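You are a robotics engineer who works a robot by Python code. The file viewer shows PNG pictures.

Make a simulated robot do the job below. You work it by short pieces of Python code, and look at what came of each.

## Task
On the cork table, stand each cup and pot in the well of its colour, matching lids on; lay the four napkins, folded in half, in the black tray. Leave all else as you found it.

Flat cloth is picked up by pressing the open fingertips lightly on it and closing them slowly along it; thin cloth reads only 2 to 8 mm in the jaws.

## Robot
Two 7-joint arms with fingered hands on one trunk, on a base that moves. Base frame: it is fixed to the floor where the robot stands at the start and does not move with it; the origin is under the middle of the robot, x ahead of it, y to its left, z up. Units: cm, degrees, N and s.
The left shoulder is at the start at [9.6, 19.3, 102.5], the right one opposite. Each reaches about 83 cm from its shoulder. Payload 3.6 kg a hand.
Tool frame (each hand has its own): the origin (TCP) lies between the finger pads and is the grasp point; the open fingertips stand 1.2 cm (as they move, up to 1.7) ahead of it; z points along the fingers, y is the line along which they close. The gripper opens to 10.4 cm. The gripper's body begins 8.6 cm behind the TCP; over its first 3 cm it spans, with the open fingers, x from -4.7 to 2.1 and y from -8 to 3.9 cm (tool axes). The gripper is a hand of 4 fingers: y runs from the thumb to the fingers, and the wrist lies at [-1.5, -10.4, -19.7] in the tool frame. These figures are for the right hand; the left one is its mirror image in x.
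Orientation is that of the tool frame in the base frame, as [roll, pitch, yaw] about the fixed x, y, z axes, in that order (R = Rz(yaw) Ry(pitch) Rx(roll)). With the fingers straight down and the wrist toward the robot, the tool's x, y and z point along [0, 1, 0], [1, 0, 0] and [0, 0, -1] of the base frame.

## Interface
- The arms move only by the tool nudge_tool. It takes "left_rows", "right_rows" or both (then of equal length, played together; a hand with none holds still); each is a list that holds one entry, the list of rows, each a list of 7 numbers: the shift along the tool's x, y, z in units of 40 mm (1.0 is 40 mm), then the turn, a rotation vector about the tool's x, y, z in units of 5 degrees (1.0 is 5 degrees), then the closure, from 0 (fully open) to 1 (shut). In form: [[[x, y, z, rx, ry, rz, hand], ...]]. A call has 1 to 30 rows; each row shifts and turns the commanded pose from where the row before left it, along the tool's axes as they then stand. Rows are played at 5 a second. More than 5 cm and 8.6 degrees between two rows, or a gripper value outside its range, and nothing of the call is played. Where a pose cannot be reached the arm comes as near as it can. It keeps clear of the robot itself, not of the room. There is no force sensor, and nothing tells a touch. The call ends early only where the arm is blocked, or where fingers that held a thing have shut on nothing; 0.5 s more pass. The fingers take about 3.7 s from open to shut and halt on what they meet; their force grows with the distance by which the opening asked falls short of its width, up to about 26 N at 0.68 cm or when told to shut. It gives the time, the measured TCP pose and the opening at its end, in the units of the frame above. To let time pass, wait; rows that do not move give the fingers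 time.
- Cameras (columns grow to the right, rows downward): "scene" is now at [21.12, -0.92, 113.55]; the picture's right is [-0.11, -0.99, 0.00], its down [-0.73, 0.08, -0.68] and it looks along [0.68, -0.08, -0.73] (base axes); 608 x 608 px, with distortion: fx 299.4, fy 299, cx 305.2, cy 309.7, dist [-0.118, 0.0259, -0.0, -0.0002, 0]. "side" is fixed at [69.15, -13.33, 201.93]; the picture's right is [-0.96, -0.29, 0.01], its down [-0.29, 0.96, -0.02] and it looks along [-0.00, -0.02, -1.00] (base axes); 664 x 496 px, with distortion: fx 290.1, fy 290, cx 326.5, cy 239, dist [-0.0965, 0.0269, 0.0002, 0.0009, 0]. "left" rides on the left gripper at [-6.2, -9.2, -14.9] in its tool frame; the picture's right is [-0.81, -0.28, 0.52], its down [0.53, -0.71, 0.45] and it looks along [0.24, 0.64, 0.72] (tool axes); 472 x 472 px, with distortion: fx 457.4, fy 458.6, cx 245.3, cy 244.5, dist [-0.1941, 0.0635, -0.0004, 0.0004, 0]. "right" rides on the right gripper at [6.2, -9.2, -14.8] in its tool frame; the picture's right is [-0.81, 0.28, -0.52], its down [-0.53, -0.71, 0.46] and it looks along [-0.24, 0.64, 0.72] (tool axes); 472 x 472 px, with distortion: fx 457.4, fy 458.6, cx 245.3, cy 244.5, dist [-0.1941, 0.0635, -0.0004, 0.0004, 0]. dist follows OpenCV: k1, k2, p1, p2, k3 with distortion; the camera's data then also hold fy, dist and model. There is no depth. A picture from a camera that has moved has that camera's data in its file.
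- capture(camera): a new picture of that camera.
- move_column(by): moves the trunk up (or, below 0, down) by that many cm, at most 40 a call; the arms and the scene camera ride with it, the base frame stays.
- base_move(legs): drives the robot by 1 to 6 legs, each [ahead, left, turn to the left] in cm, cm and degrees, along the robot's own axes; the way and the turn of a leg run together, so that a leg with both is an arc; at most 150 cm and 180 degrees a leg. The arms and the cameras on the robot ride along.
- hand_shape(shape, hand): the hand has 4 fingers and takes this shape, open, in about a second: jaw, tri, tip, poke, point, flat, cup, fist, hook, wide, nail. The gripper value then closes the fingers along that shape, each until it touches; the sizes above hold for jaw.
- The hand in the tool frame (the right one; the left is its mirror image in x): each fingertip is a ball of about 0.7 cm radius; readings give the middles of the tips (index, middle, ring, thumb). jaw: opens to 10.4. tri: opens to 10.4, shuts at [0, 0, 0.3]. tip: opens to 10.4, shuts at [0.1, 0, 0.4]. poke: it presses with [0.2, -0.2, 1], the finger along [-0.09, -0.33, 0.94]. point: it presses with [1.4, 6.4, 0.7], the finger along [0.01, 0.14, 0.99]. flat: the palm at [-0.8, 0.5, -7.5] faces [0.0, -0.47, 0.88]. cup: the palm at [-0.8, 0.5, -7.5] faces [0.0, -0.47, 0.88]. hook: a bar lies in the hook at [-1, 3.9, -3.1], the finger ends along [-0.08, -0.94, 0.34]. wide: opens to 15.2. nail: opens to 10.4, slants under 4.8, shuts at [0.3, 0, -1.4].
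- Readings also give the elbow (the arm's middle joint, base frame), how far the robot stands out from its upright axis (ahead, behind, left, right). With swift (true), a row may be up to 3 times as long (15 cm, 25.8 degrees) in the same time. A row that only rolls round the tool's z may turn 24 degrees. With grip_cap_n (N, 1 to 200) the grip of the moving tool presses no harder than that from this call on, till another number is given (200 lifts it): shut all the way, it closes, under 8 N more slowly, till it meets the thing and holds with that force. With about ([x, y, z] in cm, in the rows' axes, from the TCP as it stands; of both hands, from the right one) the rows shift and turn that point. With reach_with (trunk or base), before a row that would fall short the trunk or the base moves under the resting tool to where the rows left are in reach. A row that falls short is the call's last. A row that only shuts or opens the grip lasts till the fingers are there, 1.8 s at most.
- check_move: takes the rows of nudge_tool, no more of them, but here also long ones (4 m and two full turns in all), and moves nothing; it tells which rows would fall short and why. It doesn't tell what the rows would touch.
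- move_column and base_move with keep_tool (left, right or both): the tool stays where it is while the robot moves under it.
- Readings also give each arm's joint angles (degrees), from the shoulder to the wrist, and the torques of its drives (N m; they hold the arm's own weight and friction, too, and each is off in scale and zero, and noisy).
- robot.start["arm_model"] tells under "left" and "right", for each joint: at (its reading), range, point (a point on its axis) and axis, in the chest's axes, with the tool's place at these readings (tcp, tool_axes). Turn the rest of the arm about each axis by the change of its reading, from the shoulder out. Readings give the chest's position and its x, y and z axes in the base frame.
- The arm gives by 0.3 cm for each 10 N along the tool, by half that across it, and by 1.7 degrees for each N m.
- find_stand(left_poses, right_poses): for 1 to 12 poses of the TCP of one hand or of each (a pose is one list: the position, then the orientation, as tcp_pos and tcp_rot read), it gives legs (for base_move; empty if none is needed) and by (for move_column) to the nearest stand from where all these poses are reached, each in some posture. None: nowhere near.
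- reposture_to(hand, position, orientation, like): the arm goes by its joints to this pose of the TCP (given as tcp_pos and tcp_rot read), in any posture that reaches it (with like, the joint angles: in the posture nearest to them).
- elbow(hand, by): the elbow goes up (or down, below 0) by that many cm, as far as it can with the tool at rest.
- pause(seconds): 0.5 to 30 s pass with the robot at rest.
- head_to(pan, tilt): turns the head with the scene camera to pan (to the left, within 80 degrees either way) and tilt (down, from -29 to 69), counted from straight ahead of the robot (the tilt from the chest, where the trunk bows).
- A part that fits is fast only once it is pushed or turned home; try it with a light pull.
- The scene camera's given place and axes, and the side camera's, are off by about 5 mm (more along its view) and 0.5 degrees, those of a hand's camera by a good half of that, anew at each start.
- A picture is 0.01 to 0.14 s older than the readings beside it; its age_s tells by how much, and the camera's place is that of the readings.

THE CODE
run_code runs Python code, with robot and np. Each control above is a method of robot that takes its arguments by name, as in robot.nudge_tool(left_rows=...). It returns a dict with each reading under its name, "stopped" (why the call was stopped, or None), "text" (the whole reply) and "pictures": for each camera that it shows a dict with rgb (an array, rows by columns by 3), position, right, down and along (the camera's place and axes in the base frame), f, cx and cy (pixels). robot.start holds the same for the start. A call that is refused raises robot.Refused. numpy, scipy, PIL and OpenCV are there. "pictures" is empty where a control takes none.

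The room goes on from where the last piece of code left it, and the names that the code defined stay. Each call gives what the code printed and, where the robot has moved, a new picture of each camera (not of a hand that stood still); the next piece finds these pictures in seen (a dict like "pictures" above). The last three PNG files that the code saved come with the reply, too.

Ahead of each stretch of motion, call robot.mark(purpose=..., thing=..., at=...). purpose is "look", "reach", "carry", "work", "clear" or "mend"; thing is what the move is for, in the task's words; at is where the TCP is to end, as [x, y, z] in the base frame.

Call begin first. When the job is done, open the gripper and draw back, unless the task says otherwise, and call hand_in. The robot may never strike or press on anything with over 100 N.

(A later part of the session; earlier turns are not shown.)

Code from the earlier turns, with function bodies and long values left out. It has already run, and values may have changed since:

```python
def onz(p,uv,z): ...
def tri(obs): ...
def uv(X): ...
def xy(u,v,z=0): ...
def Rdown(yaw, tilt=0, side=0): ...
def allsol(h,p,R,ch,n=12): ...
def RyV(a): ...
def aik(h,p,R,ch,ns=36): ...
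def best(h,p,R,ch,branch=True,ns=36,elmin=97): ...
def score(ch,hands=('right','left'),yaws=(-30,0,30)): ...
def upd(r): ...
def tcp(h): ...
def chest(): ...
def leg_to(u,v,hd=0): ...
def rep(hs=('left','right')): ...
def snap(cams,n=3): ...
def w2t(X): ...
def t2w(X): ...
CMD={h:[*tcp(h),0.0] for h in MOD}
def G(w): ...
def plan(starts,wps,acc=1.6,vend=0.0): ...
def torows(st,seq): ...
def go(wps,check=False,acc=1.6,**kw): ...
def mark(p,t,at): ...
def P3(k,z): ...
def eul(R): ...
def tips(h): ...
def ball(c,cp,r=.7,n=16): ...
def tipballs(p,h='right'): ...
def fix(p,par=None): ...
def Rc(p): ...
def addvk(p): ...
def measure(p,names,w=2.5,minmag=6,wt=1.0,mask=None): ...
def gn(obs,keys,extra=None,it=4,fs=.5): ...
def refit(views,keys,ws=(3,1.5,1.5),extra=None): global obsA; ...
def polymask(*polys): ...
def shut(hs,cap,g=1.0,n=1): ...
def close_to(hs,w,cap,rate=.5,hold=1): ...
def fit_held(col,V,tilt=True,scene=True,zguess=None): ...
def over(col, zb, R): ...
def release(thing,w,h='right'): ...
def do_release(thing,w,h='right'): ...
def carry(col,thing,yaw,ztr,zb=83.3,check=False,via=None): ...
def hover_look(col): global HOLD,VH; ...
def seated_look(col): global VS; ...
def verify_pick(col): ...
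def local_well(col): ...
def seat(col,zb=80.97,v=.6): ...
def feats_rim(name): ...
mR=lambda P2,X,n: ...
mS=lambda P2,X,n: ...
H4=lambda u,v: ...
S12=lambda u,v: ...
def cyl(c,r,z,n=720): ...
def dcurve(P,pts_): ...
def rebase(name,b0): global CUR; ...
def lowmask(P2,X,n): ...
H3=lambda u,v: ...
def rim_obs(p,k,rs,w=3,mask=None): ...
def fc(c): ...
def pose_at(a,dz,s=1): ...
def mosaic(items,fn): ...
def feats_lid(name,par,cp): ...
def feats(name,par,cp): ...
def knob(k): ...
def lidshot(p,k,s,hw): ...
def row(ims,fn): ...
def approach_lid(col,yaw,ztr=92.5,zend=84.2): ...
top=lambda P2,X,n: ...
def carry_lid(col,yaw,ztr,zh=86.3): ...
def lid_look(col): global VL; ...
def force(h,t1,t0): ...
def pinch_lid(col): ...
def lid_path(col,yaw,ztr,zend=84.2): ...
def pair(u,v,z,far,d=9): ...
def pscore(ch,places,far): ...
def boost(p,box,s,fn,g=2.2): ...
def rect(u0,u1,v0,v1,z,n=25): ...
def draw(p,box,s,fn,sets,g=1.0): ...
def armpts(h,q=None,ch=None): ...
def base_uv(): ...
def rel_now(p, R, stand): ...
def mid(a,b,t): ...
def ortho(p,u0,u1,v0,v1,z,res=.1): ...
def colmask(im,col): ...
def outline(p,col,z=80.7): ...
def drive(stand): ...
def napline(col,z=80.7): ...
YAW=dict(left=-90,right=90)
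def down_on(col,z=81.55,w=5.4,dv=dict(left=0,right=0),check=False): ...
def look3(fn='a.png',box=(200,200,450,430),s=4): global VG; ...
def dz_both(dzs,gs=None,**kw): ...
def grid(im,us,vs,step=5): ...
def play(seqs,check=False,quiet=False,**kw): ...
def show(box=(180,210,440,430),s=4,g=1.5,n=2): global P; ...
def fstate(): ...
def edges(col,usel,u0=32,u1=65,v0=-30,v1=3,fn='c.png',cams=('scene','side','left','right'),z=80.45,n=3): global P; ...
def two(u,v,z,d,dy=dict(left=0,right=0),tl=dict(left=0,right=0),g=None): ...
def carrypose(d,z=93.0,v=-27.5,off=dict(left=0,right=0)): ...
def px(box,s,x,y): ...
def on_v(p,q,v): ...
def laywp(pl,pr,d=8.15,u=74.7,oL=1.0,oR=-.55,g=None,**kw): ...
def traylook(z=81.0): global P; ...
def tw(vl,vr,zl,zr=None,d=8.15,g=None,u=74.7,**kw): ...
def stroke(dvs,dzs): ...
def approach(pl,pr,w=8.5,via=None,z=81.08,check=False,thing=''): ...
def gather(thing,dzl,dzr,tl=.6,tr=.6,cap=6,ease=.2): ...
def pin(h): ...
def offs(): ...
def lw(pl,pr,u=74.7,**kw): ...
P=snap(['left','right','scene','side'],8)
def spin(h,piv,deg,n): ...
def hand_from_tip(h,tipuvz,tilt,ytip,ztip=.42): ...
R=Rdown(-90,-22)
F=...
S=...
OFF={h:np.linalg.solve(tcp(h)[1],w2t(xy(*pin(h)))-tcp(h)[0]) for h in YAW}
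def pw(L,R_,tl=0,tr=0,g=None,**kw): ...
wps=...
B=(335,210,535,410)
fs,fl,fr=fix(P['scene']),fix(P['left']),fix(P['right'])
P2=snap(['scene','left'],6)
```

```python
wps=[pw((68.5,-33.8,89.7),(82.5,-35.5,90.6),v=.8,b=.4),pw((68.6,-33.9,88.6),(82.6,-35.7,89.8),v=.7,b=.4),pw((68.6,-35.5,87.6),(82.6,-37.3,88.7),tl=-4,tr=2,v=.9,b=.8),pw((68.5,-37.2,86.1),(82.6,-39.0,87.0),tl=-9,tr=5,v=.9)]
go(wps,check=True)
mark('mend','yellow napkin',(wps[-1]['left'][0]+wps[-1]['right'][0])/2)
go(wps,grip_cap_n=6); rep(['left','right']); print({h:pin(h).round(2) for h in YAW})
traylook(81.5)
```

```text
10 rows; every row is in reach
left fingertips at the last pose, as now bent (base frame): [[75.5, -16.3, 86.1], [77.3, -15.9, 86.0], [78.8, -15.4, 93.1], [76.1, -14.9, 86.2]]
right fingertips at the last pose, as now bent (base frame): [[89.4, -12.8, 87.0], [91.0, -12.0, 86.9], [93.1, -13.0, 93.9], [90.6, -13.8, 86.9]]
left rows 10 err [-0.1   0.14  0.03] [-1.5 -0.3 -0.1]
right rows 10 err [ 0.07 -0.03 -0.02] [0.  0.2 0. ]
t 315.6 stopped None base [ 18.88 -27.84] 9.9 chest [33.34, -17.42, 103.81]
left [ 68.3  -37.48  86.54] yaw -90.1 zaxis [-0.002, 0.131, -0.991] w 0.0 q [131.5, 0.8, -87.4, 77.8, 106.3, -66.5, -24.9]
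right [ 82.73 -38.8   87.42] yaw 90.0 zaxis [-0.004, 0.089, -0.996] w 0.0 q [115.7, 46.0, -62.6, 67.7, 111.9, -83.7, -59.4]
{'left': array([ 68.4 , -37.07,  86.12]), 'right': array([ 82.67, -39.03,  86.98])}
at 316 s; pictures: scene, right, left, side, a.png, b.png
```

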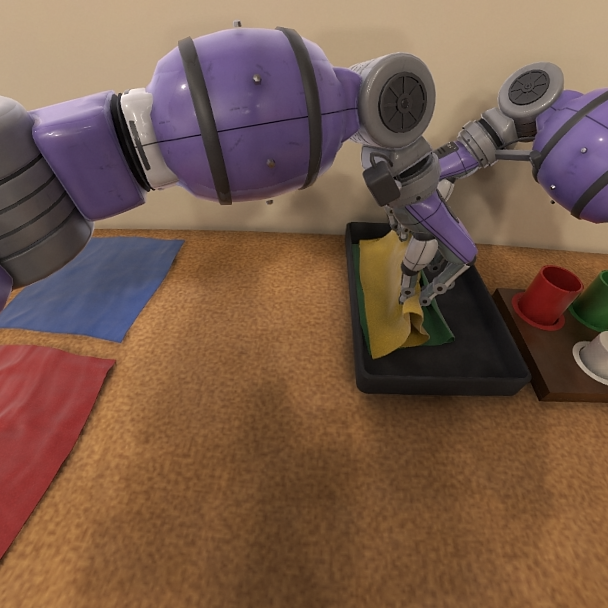

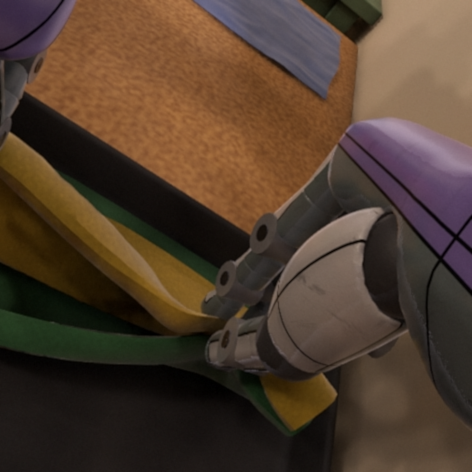

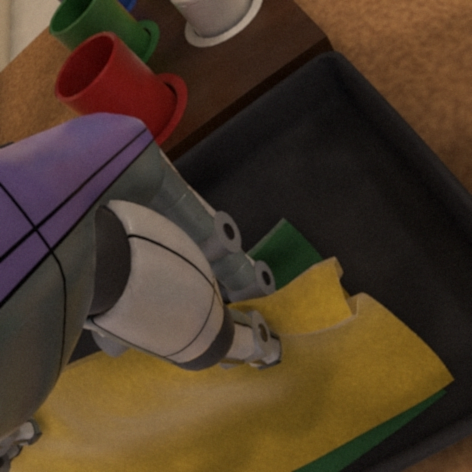

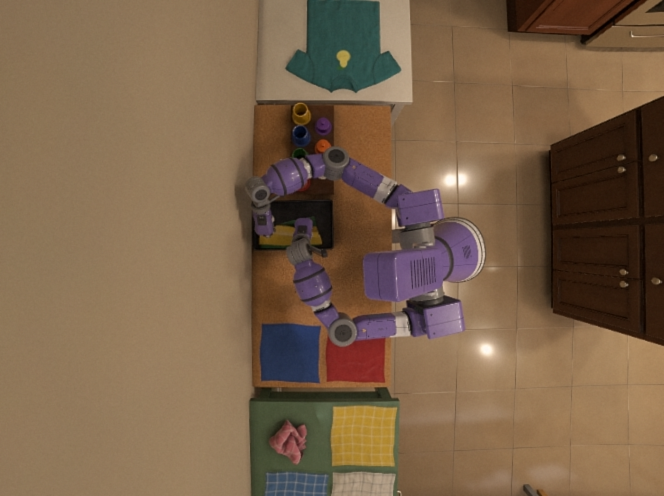

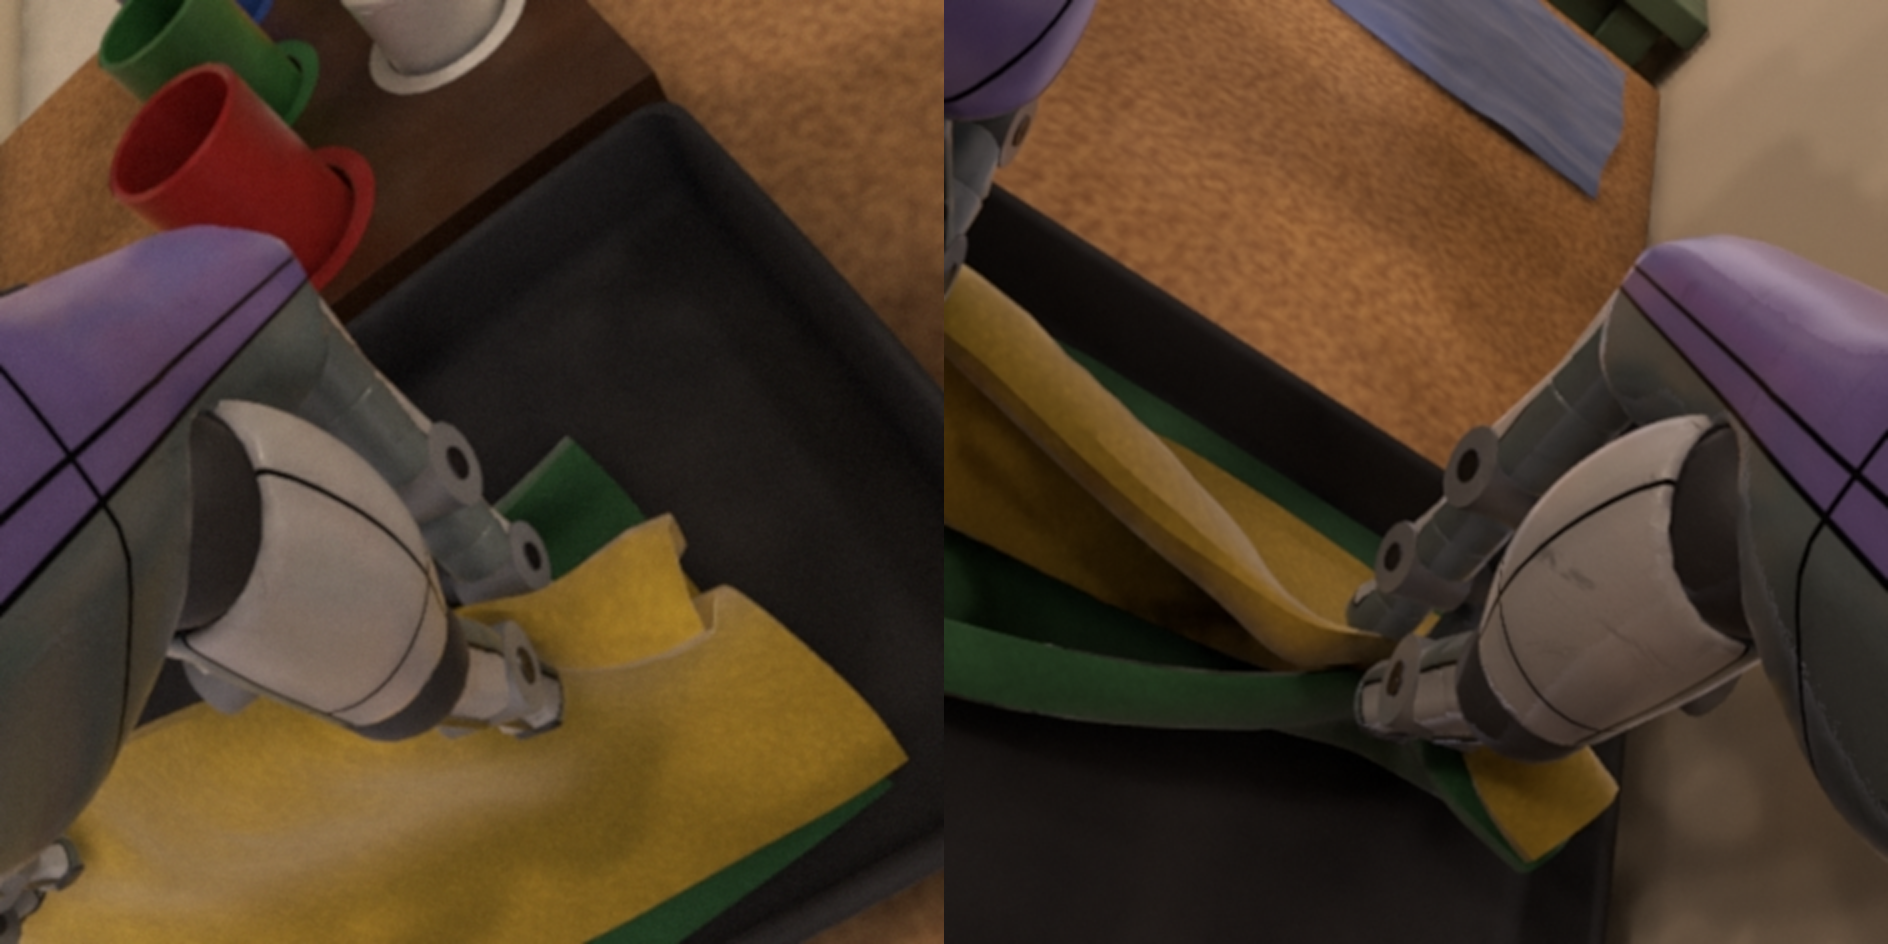

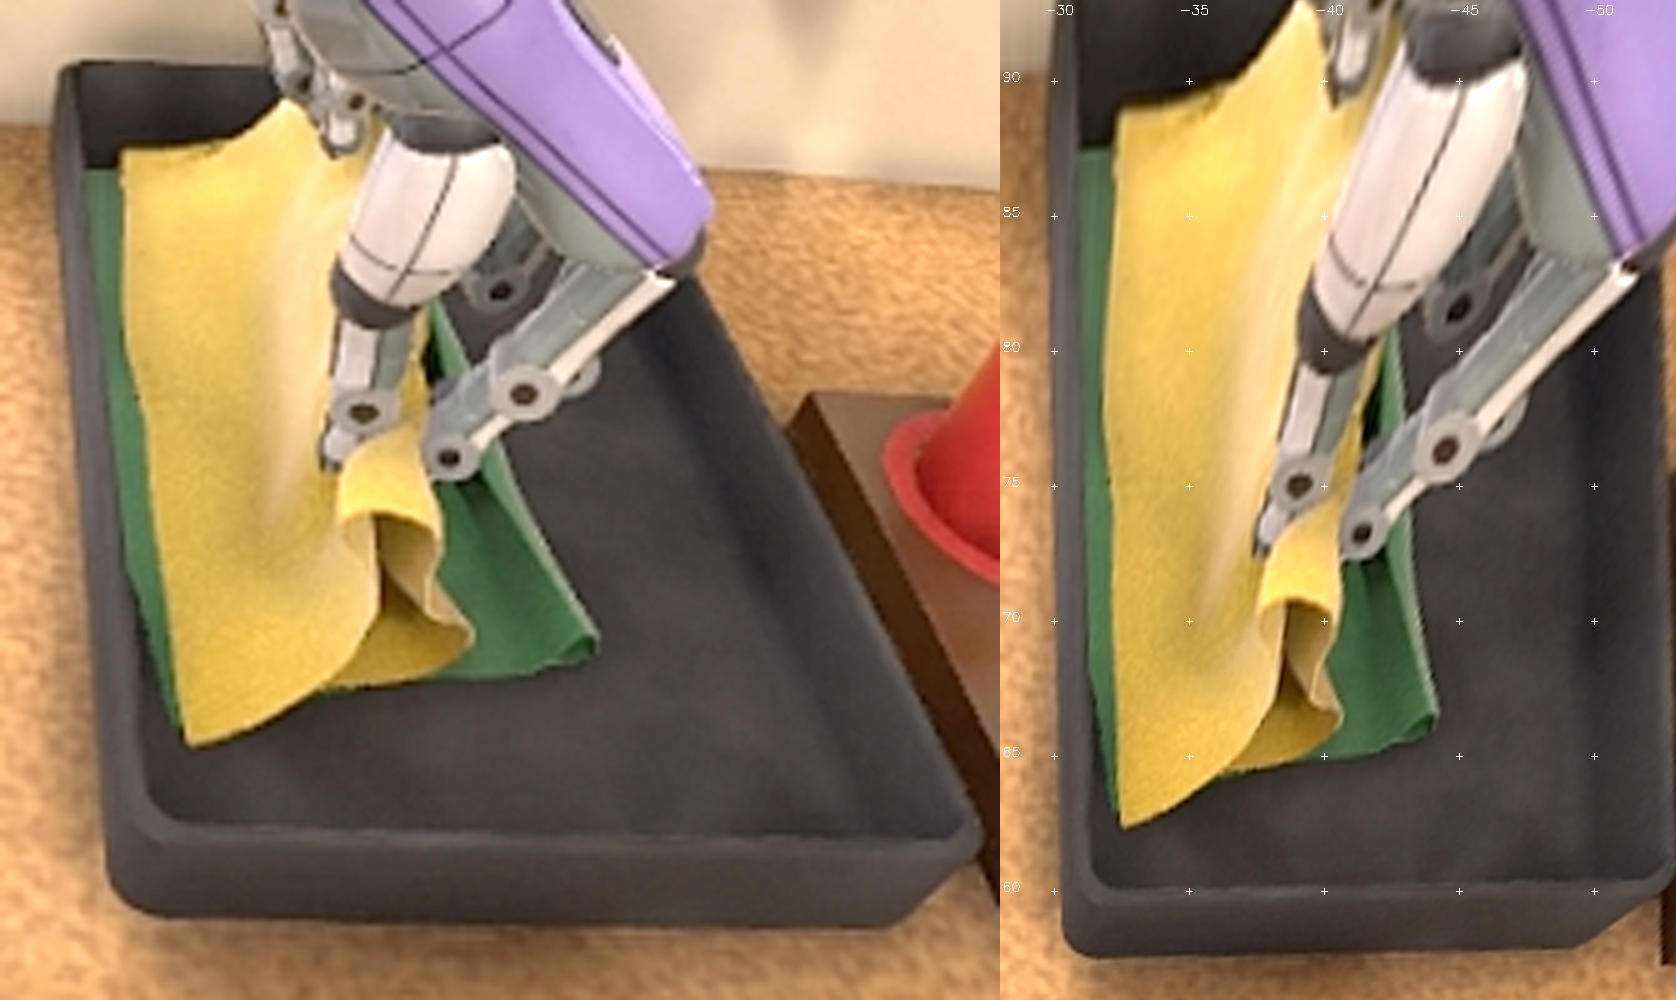

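```python
wps=[pw((68.6,-39.2,85.2),(82.5,-41.3,85.5),tl=-12,tr=8,v=1.0,b=.8),pw((68.7,-41.0,84.2),(82.4,-43.2,84.2),tl=-14,tr=10,v=.9)]
mark('mend','yellow napkin',(wps[-1]['left'][0]+wps[-1]['right'][0])/2)
go(wps,grip_cap_n=6)
traylook(81.5)
```

```text
left rows 6 err [-0.09  0.05  0.1 ] [-1.7 -0.4 -0.1]
right rows 6 err [ 0.07 -0.01 -0.07] [-0. -0.  0.]
at 317 s; pictures: scene, right, left, side, a.png, b.png
```

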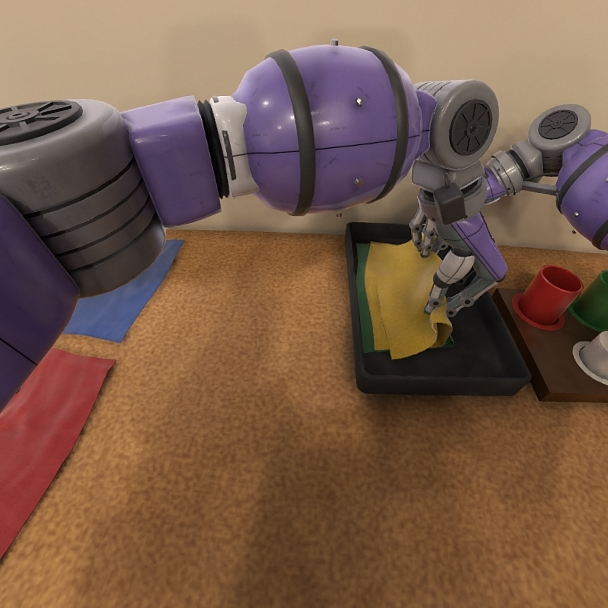

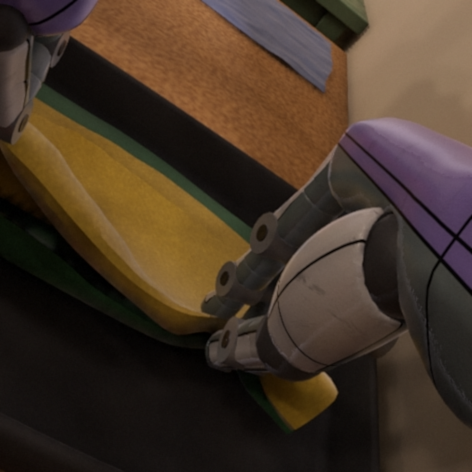

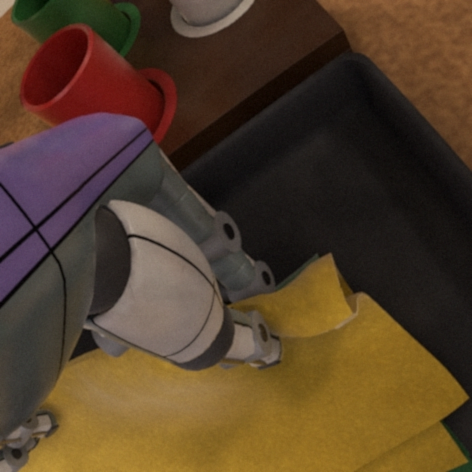

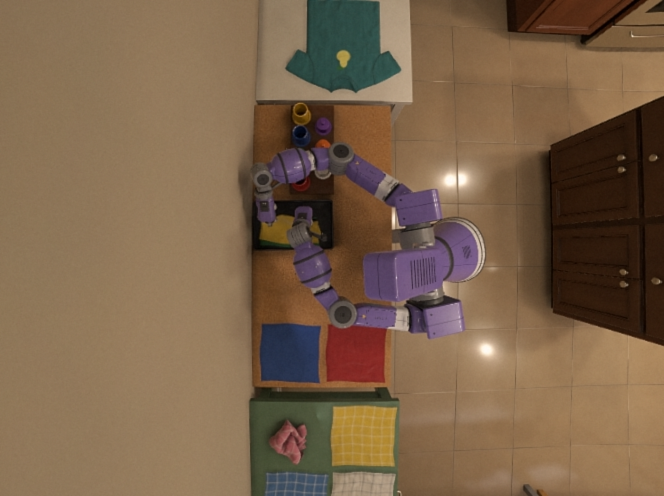

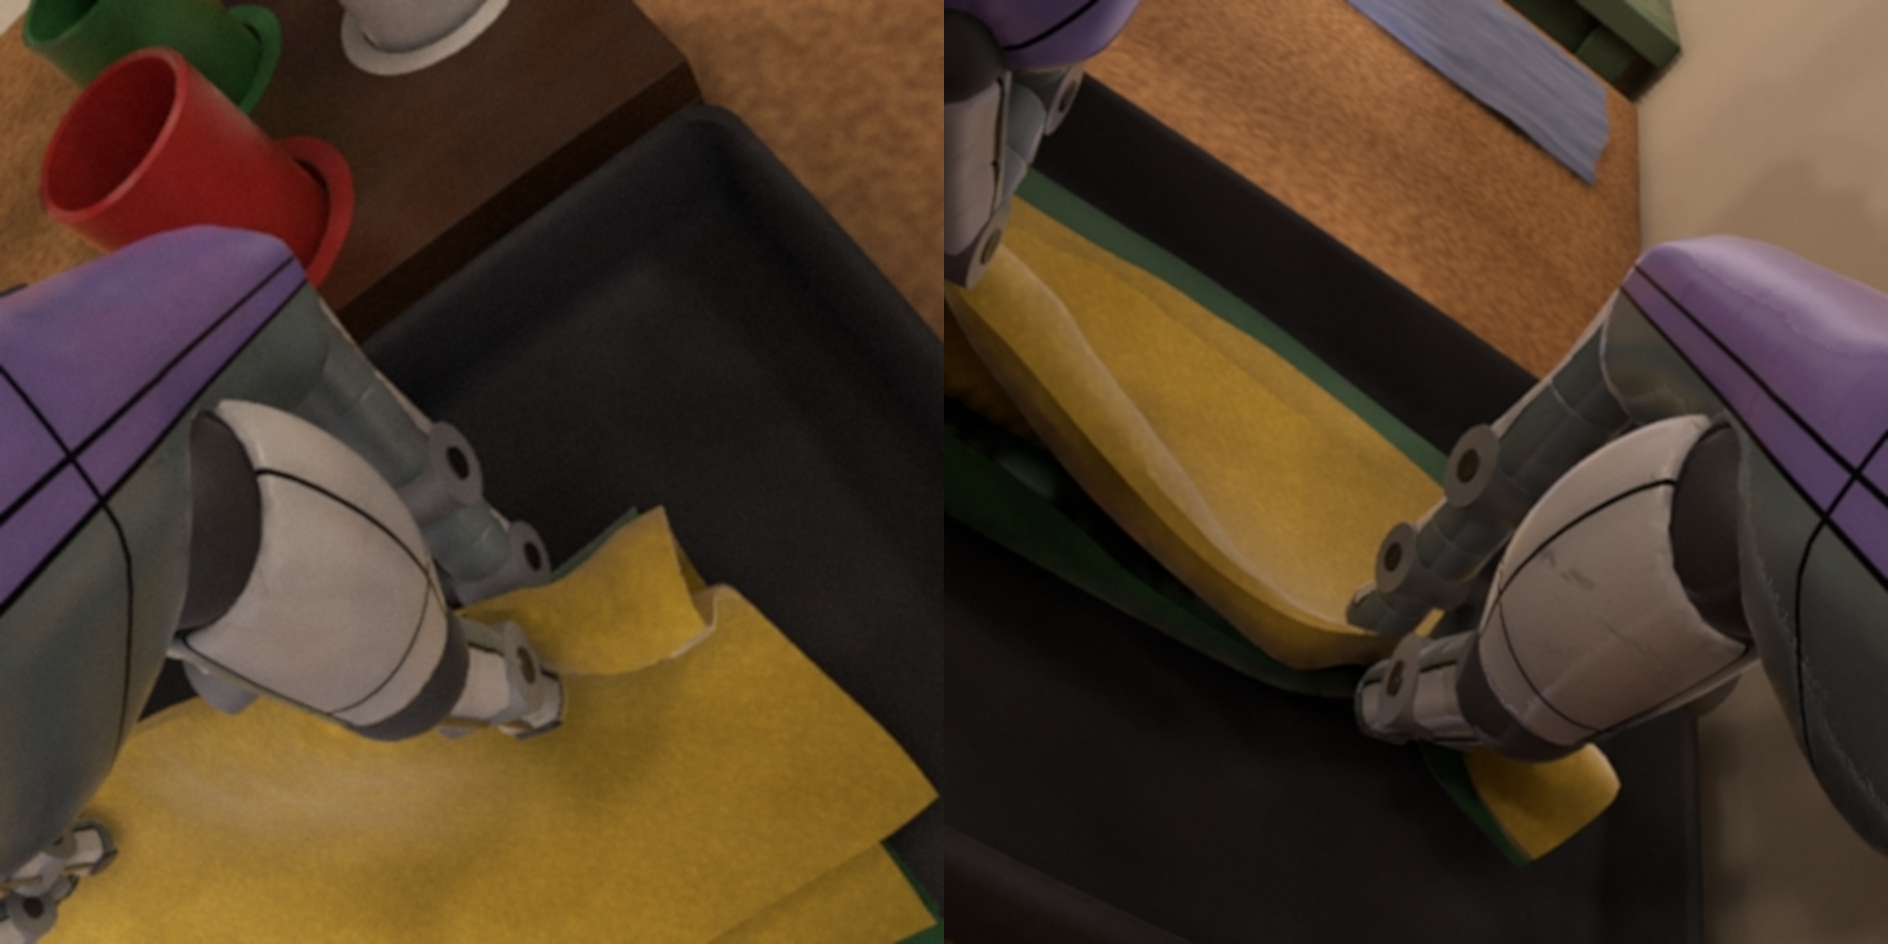

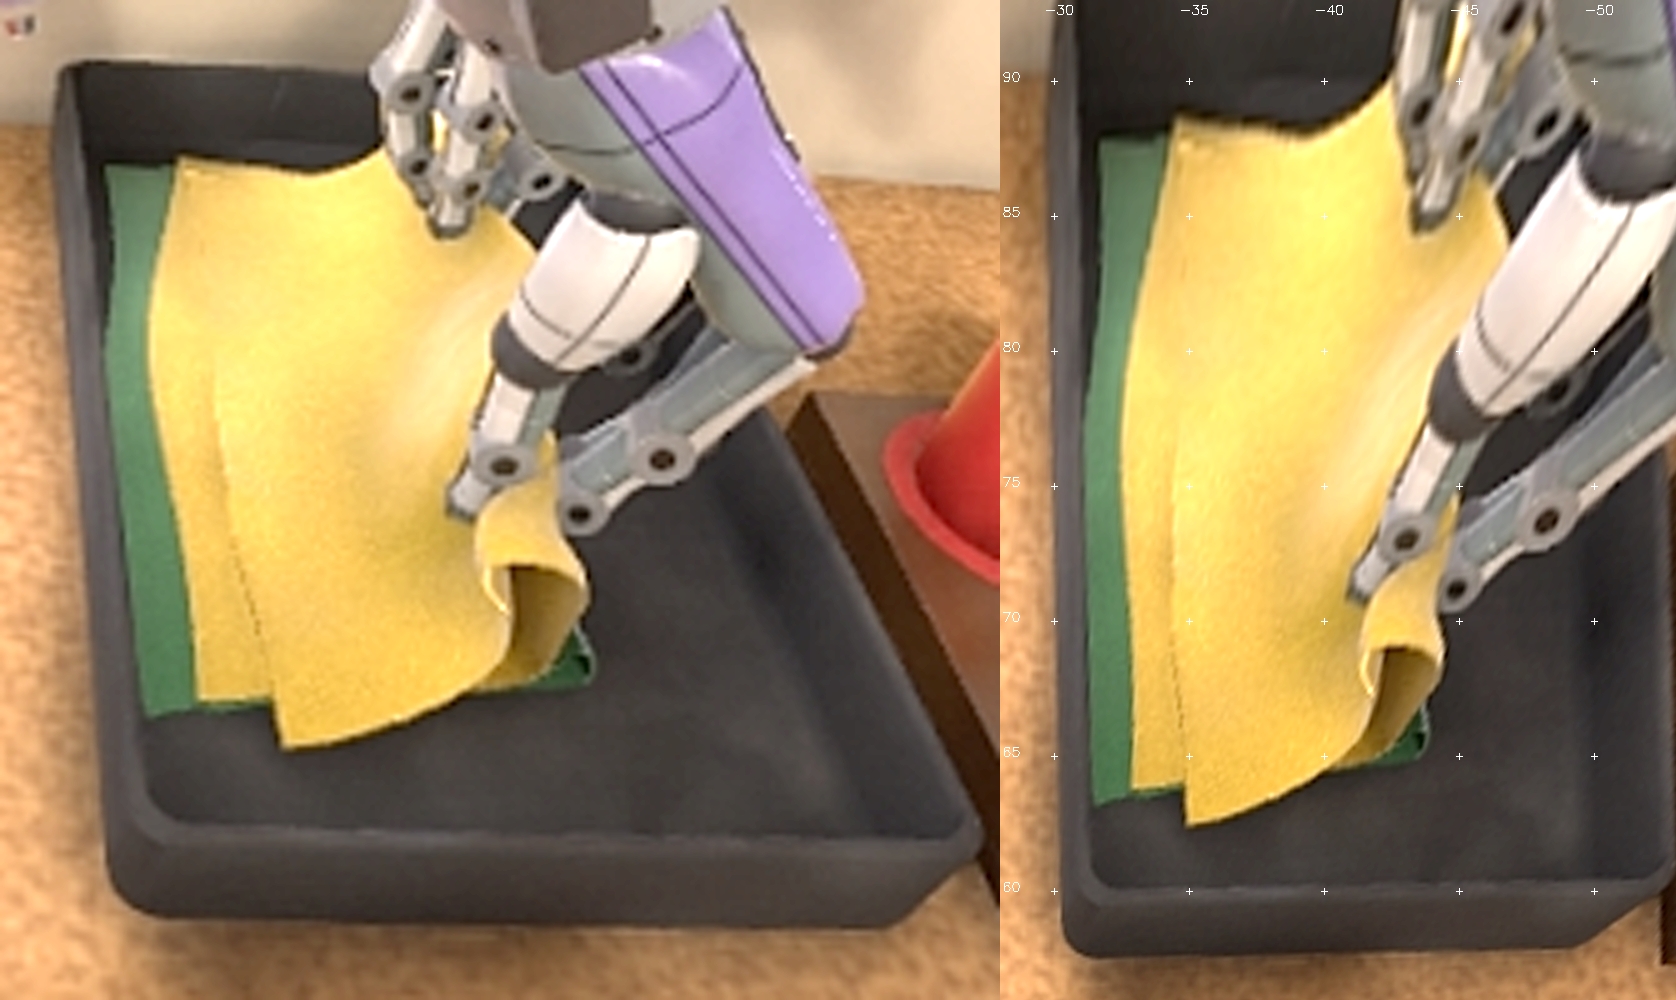

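```python
wps=[pw((69.0,-39.6,83.7),(82.5,-42.6,83.8),tl=-18,tr=12,v=.45)]
mark('mend','yellow napkin',(wps[-1]['left'][0]+wps[-1]['right'][0])/2)
go(wps,grip_cap_n=6)
traylook(81.5)
```

```text
left rows 6 err [-0.07  0.02  0.11] [-1.2 -0.5  0. ]
right rows 6 err [ 0.02 -0.04 -0.04] [0.1 0.  0. ]
at 319 s; pictures: scene, right, left, side, a.png, b.png
```

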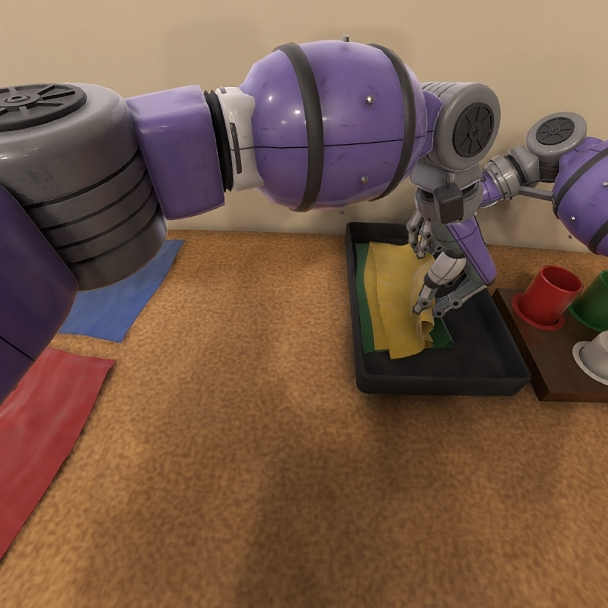

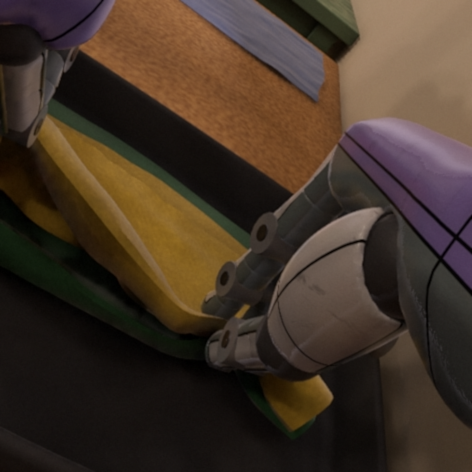

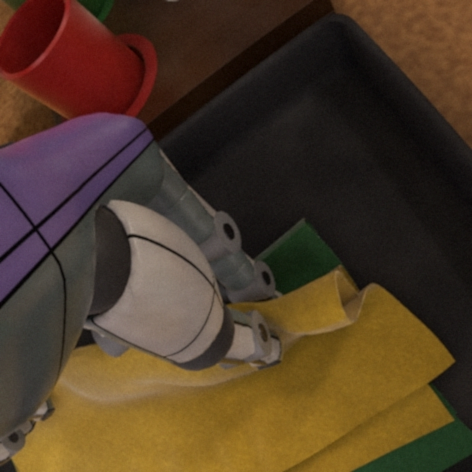

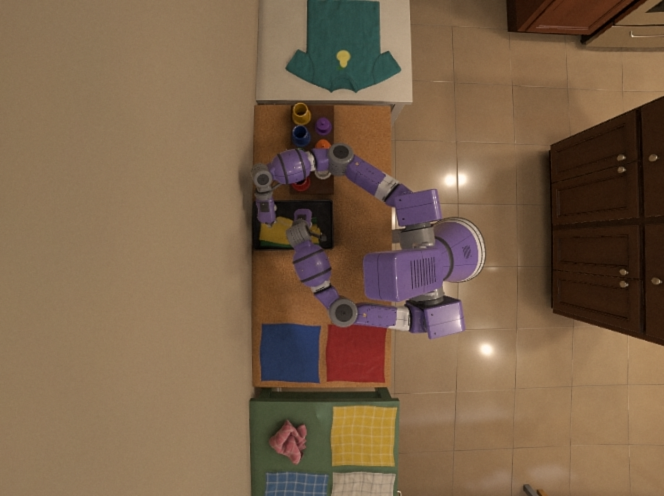

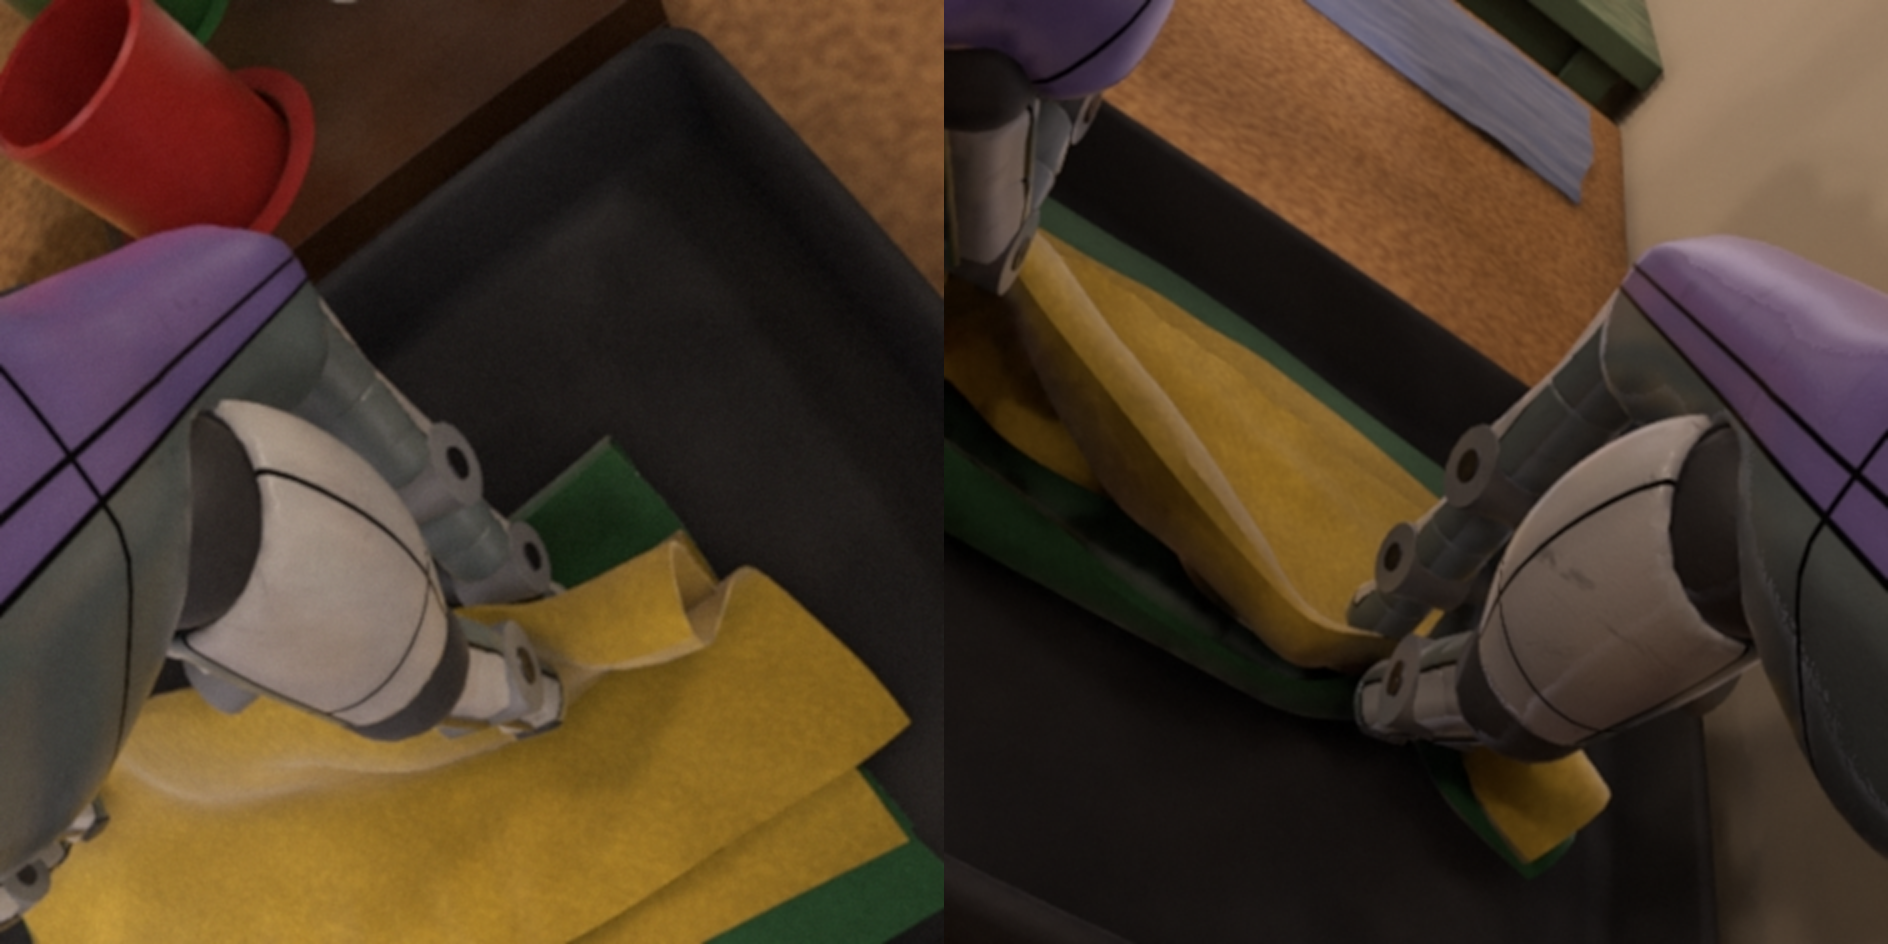

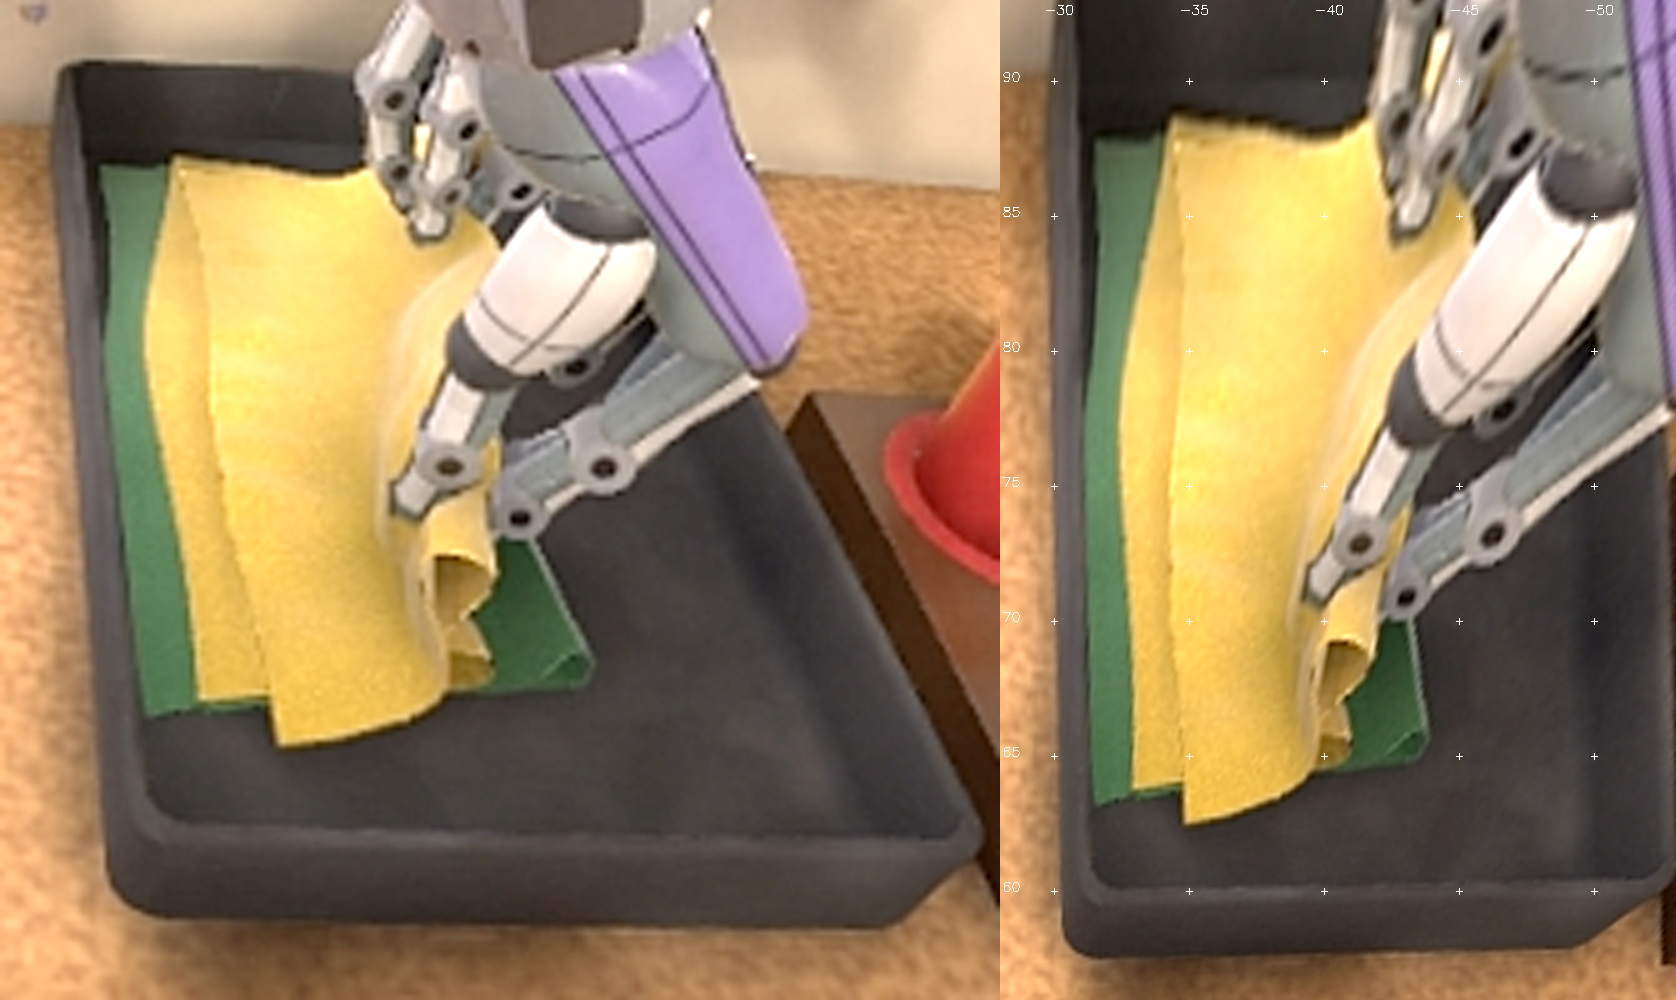

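```python
wps=[pw((68.8,-40.8,84.3),(82.4,-43.3,84.2),tl=-12,tr=8,v=.7)]
S=plan({h:tuple(CMD[h]) for h in YAW},wps,vend=.5)
rel=[((-41.1,84.35),(-43.5,84.25),1.0),((-41.5,84.45),(-43.8,84.35),1.6),((-41.9,84.6),(-44.1,84.5),2.2),((-42.4,84.9),(-44.5,84.7),2.4),((-43.2,85.3),(-45.1,85.1),2.4),((-44.1,85.7),(-45.7,85.6),2.4),((-44.9,86.3),(-46.1,86.4),2.4),((-45.3,87.4),(-46.2,87.6),2.4),((-45.3,88.8),(-46.0,89.0),2.4),((-45.0,90),(-45.7,90.1),2.4)]
for i,(a,b,w) in enumerate(rel):
    k=1-i/9; q=pw((68.7,*a),(82.4,*b),tl=-12*k,tr=8*k,g=G(w))
    for h in YAW: S[h].append(q[h])
play(S,check=True)
mark('clear','yellow napkin',(S['left'][-1][0]+S['right'][-1][0])/2)
play(S); rep(['left','right'])
traylook(81.5)
```

```text
15 rows; every row is in reach
left fingertips at the last pose, as now bent (base frame): [[78.0, -23.6, 90.3], [79.7, -23.2, 90.2], [80.9, -21.6, 97.3], [78.6, -22.1, 90.2]]
right fingertips at the last pose, as now bent (base frame): [[91.2, -19.2, 90.1], [92.8, -18.5, 90.0], [94.7, -18.9, 97.1], [92.4, -20.3, 90.1]]
left rows 15 err [-0.11  0.17  0.2 ] [-1.2 -0.4 -0.1]
right rows 15 err [ 0.08 -0.05 -0.06] [ 0.1  0.2 -0.1]
t 322.4 stopped None base [ 18.88 -27.84] 9.9 chest [33.35, -17.43, 103.79]
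left [ 68.49 -45.19  90.66] yaw -90.1 zaxis [-0.0, -0.023, -1.0] w 2.46 q [134.2, -8.0, -85.5, 67.9, 112.1, -61.0, -26.9]
right [ 82.54 -45.48  90.45] yaw 89.9 zaxis [-0.003, 0.003, -1.0] w 2.43 q [120.7, 49.5, -62.7, 63.5, 110.4, -93.0, -62.5]
at 322 s; pictures: scene, right, left, side, a.png, b.png
```

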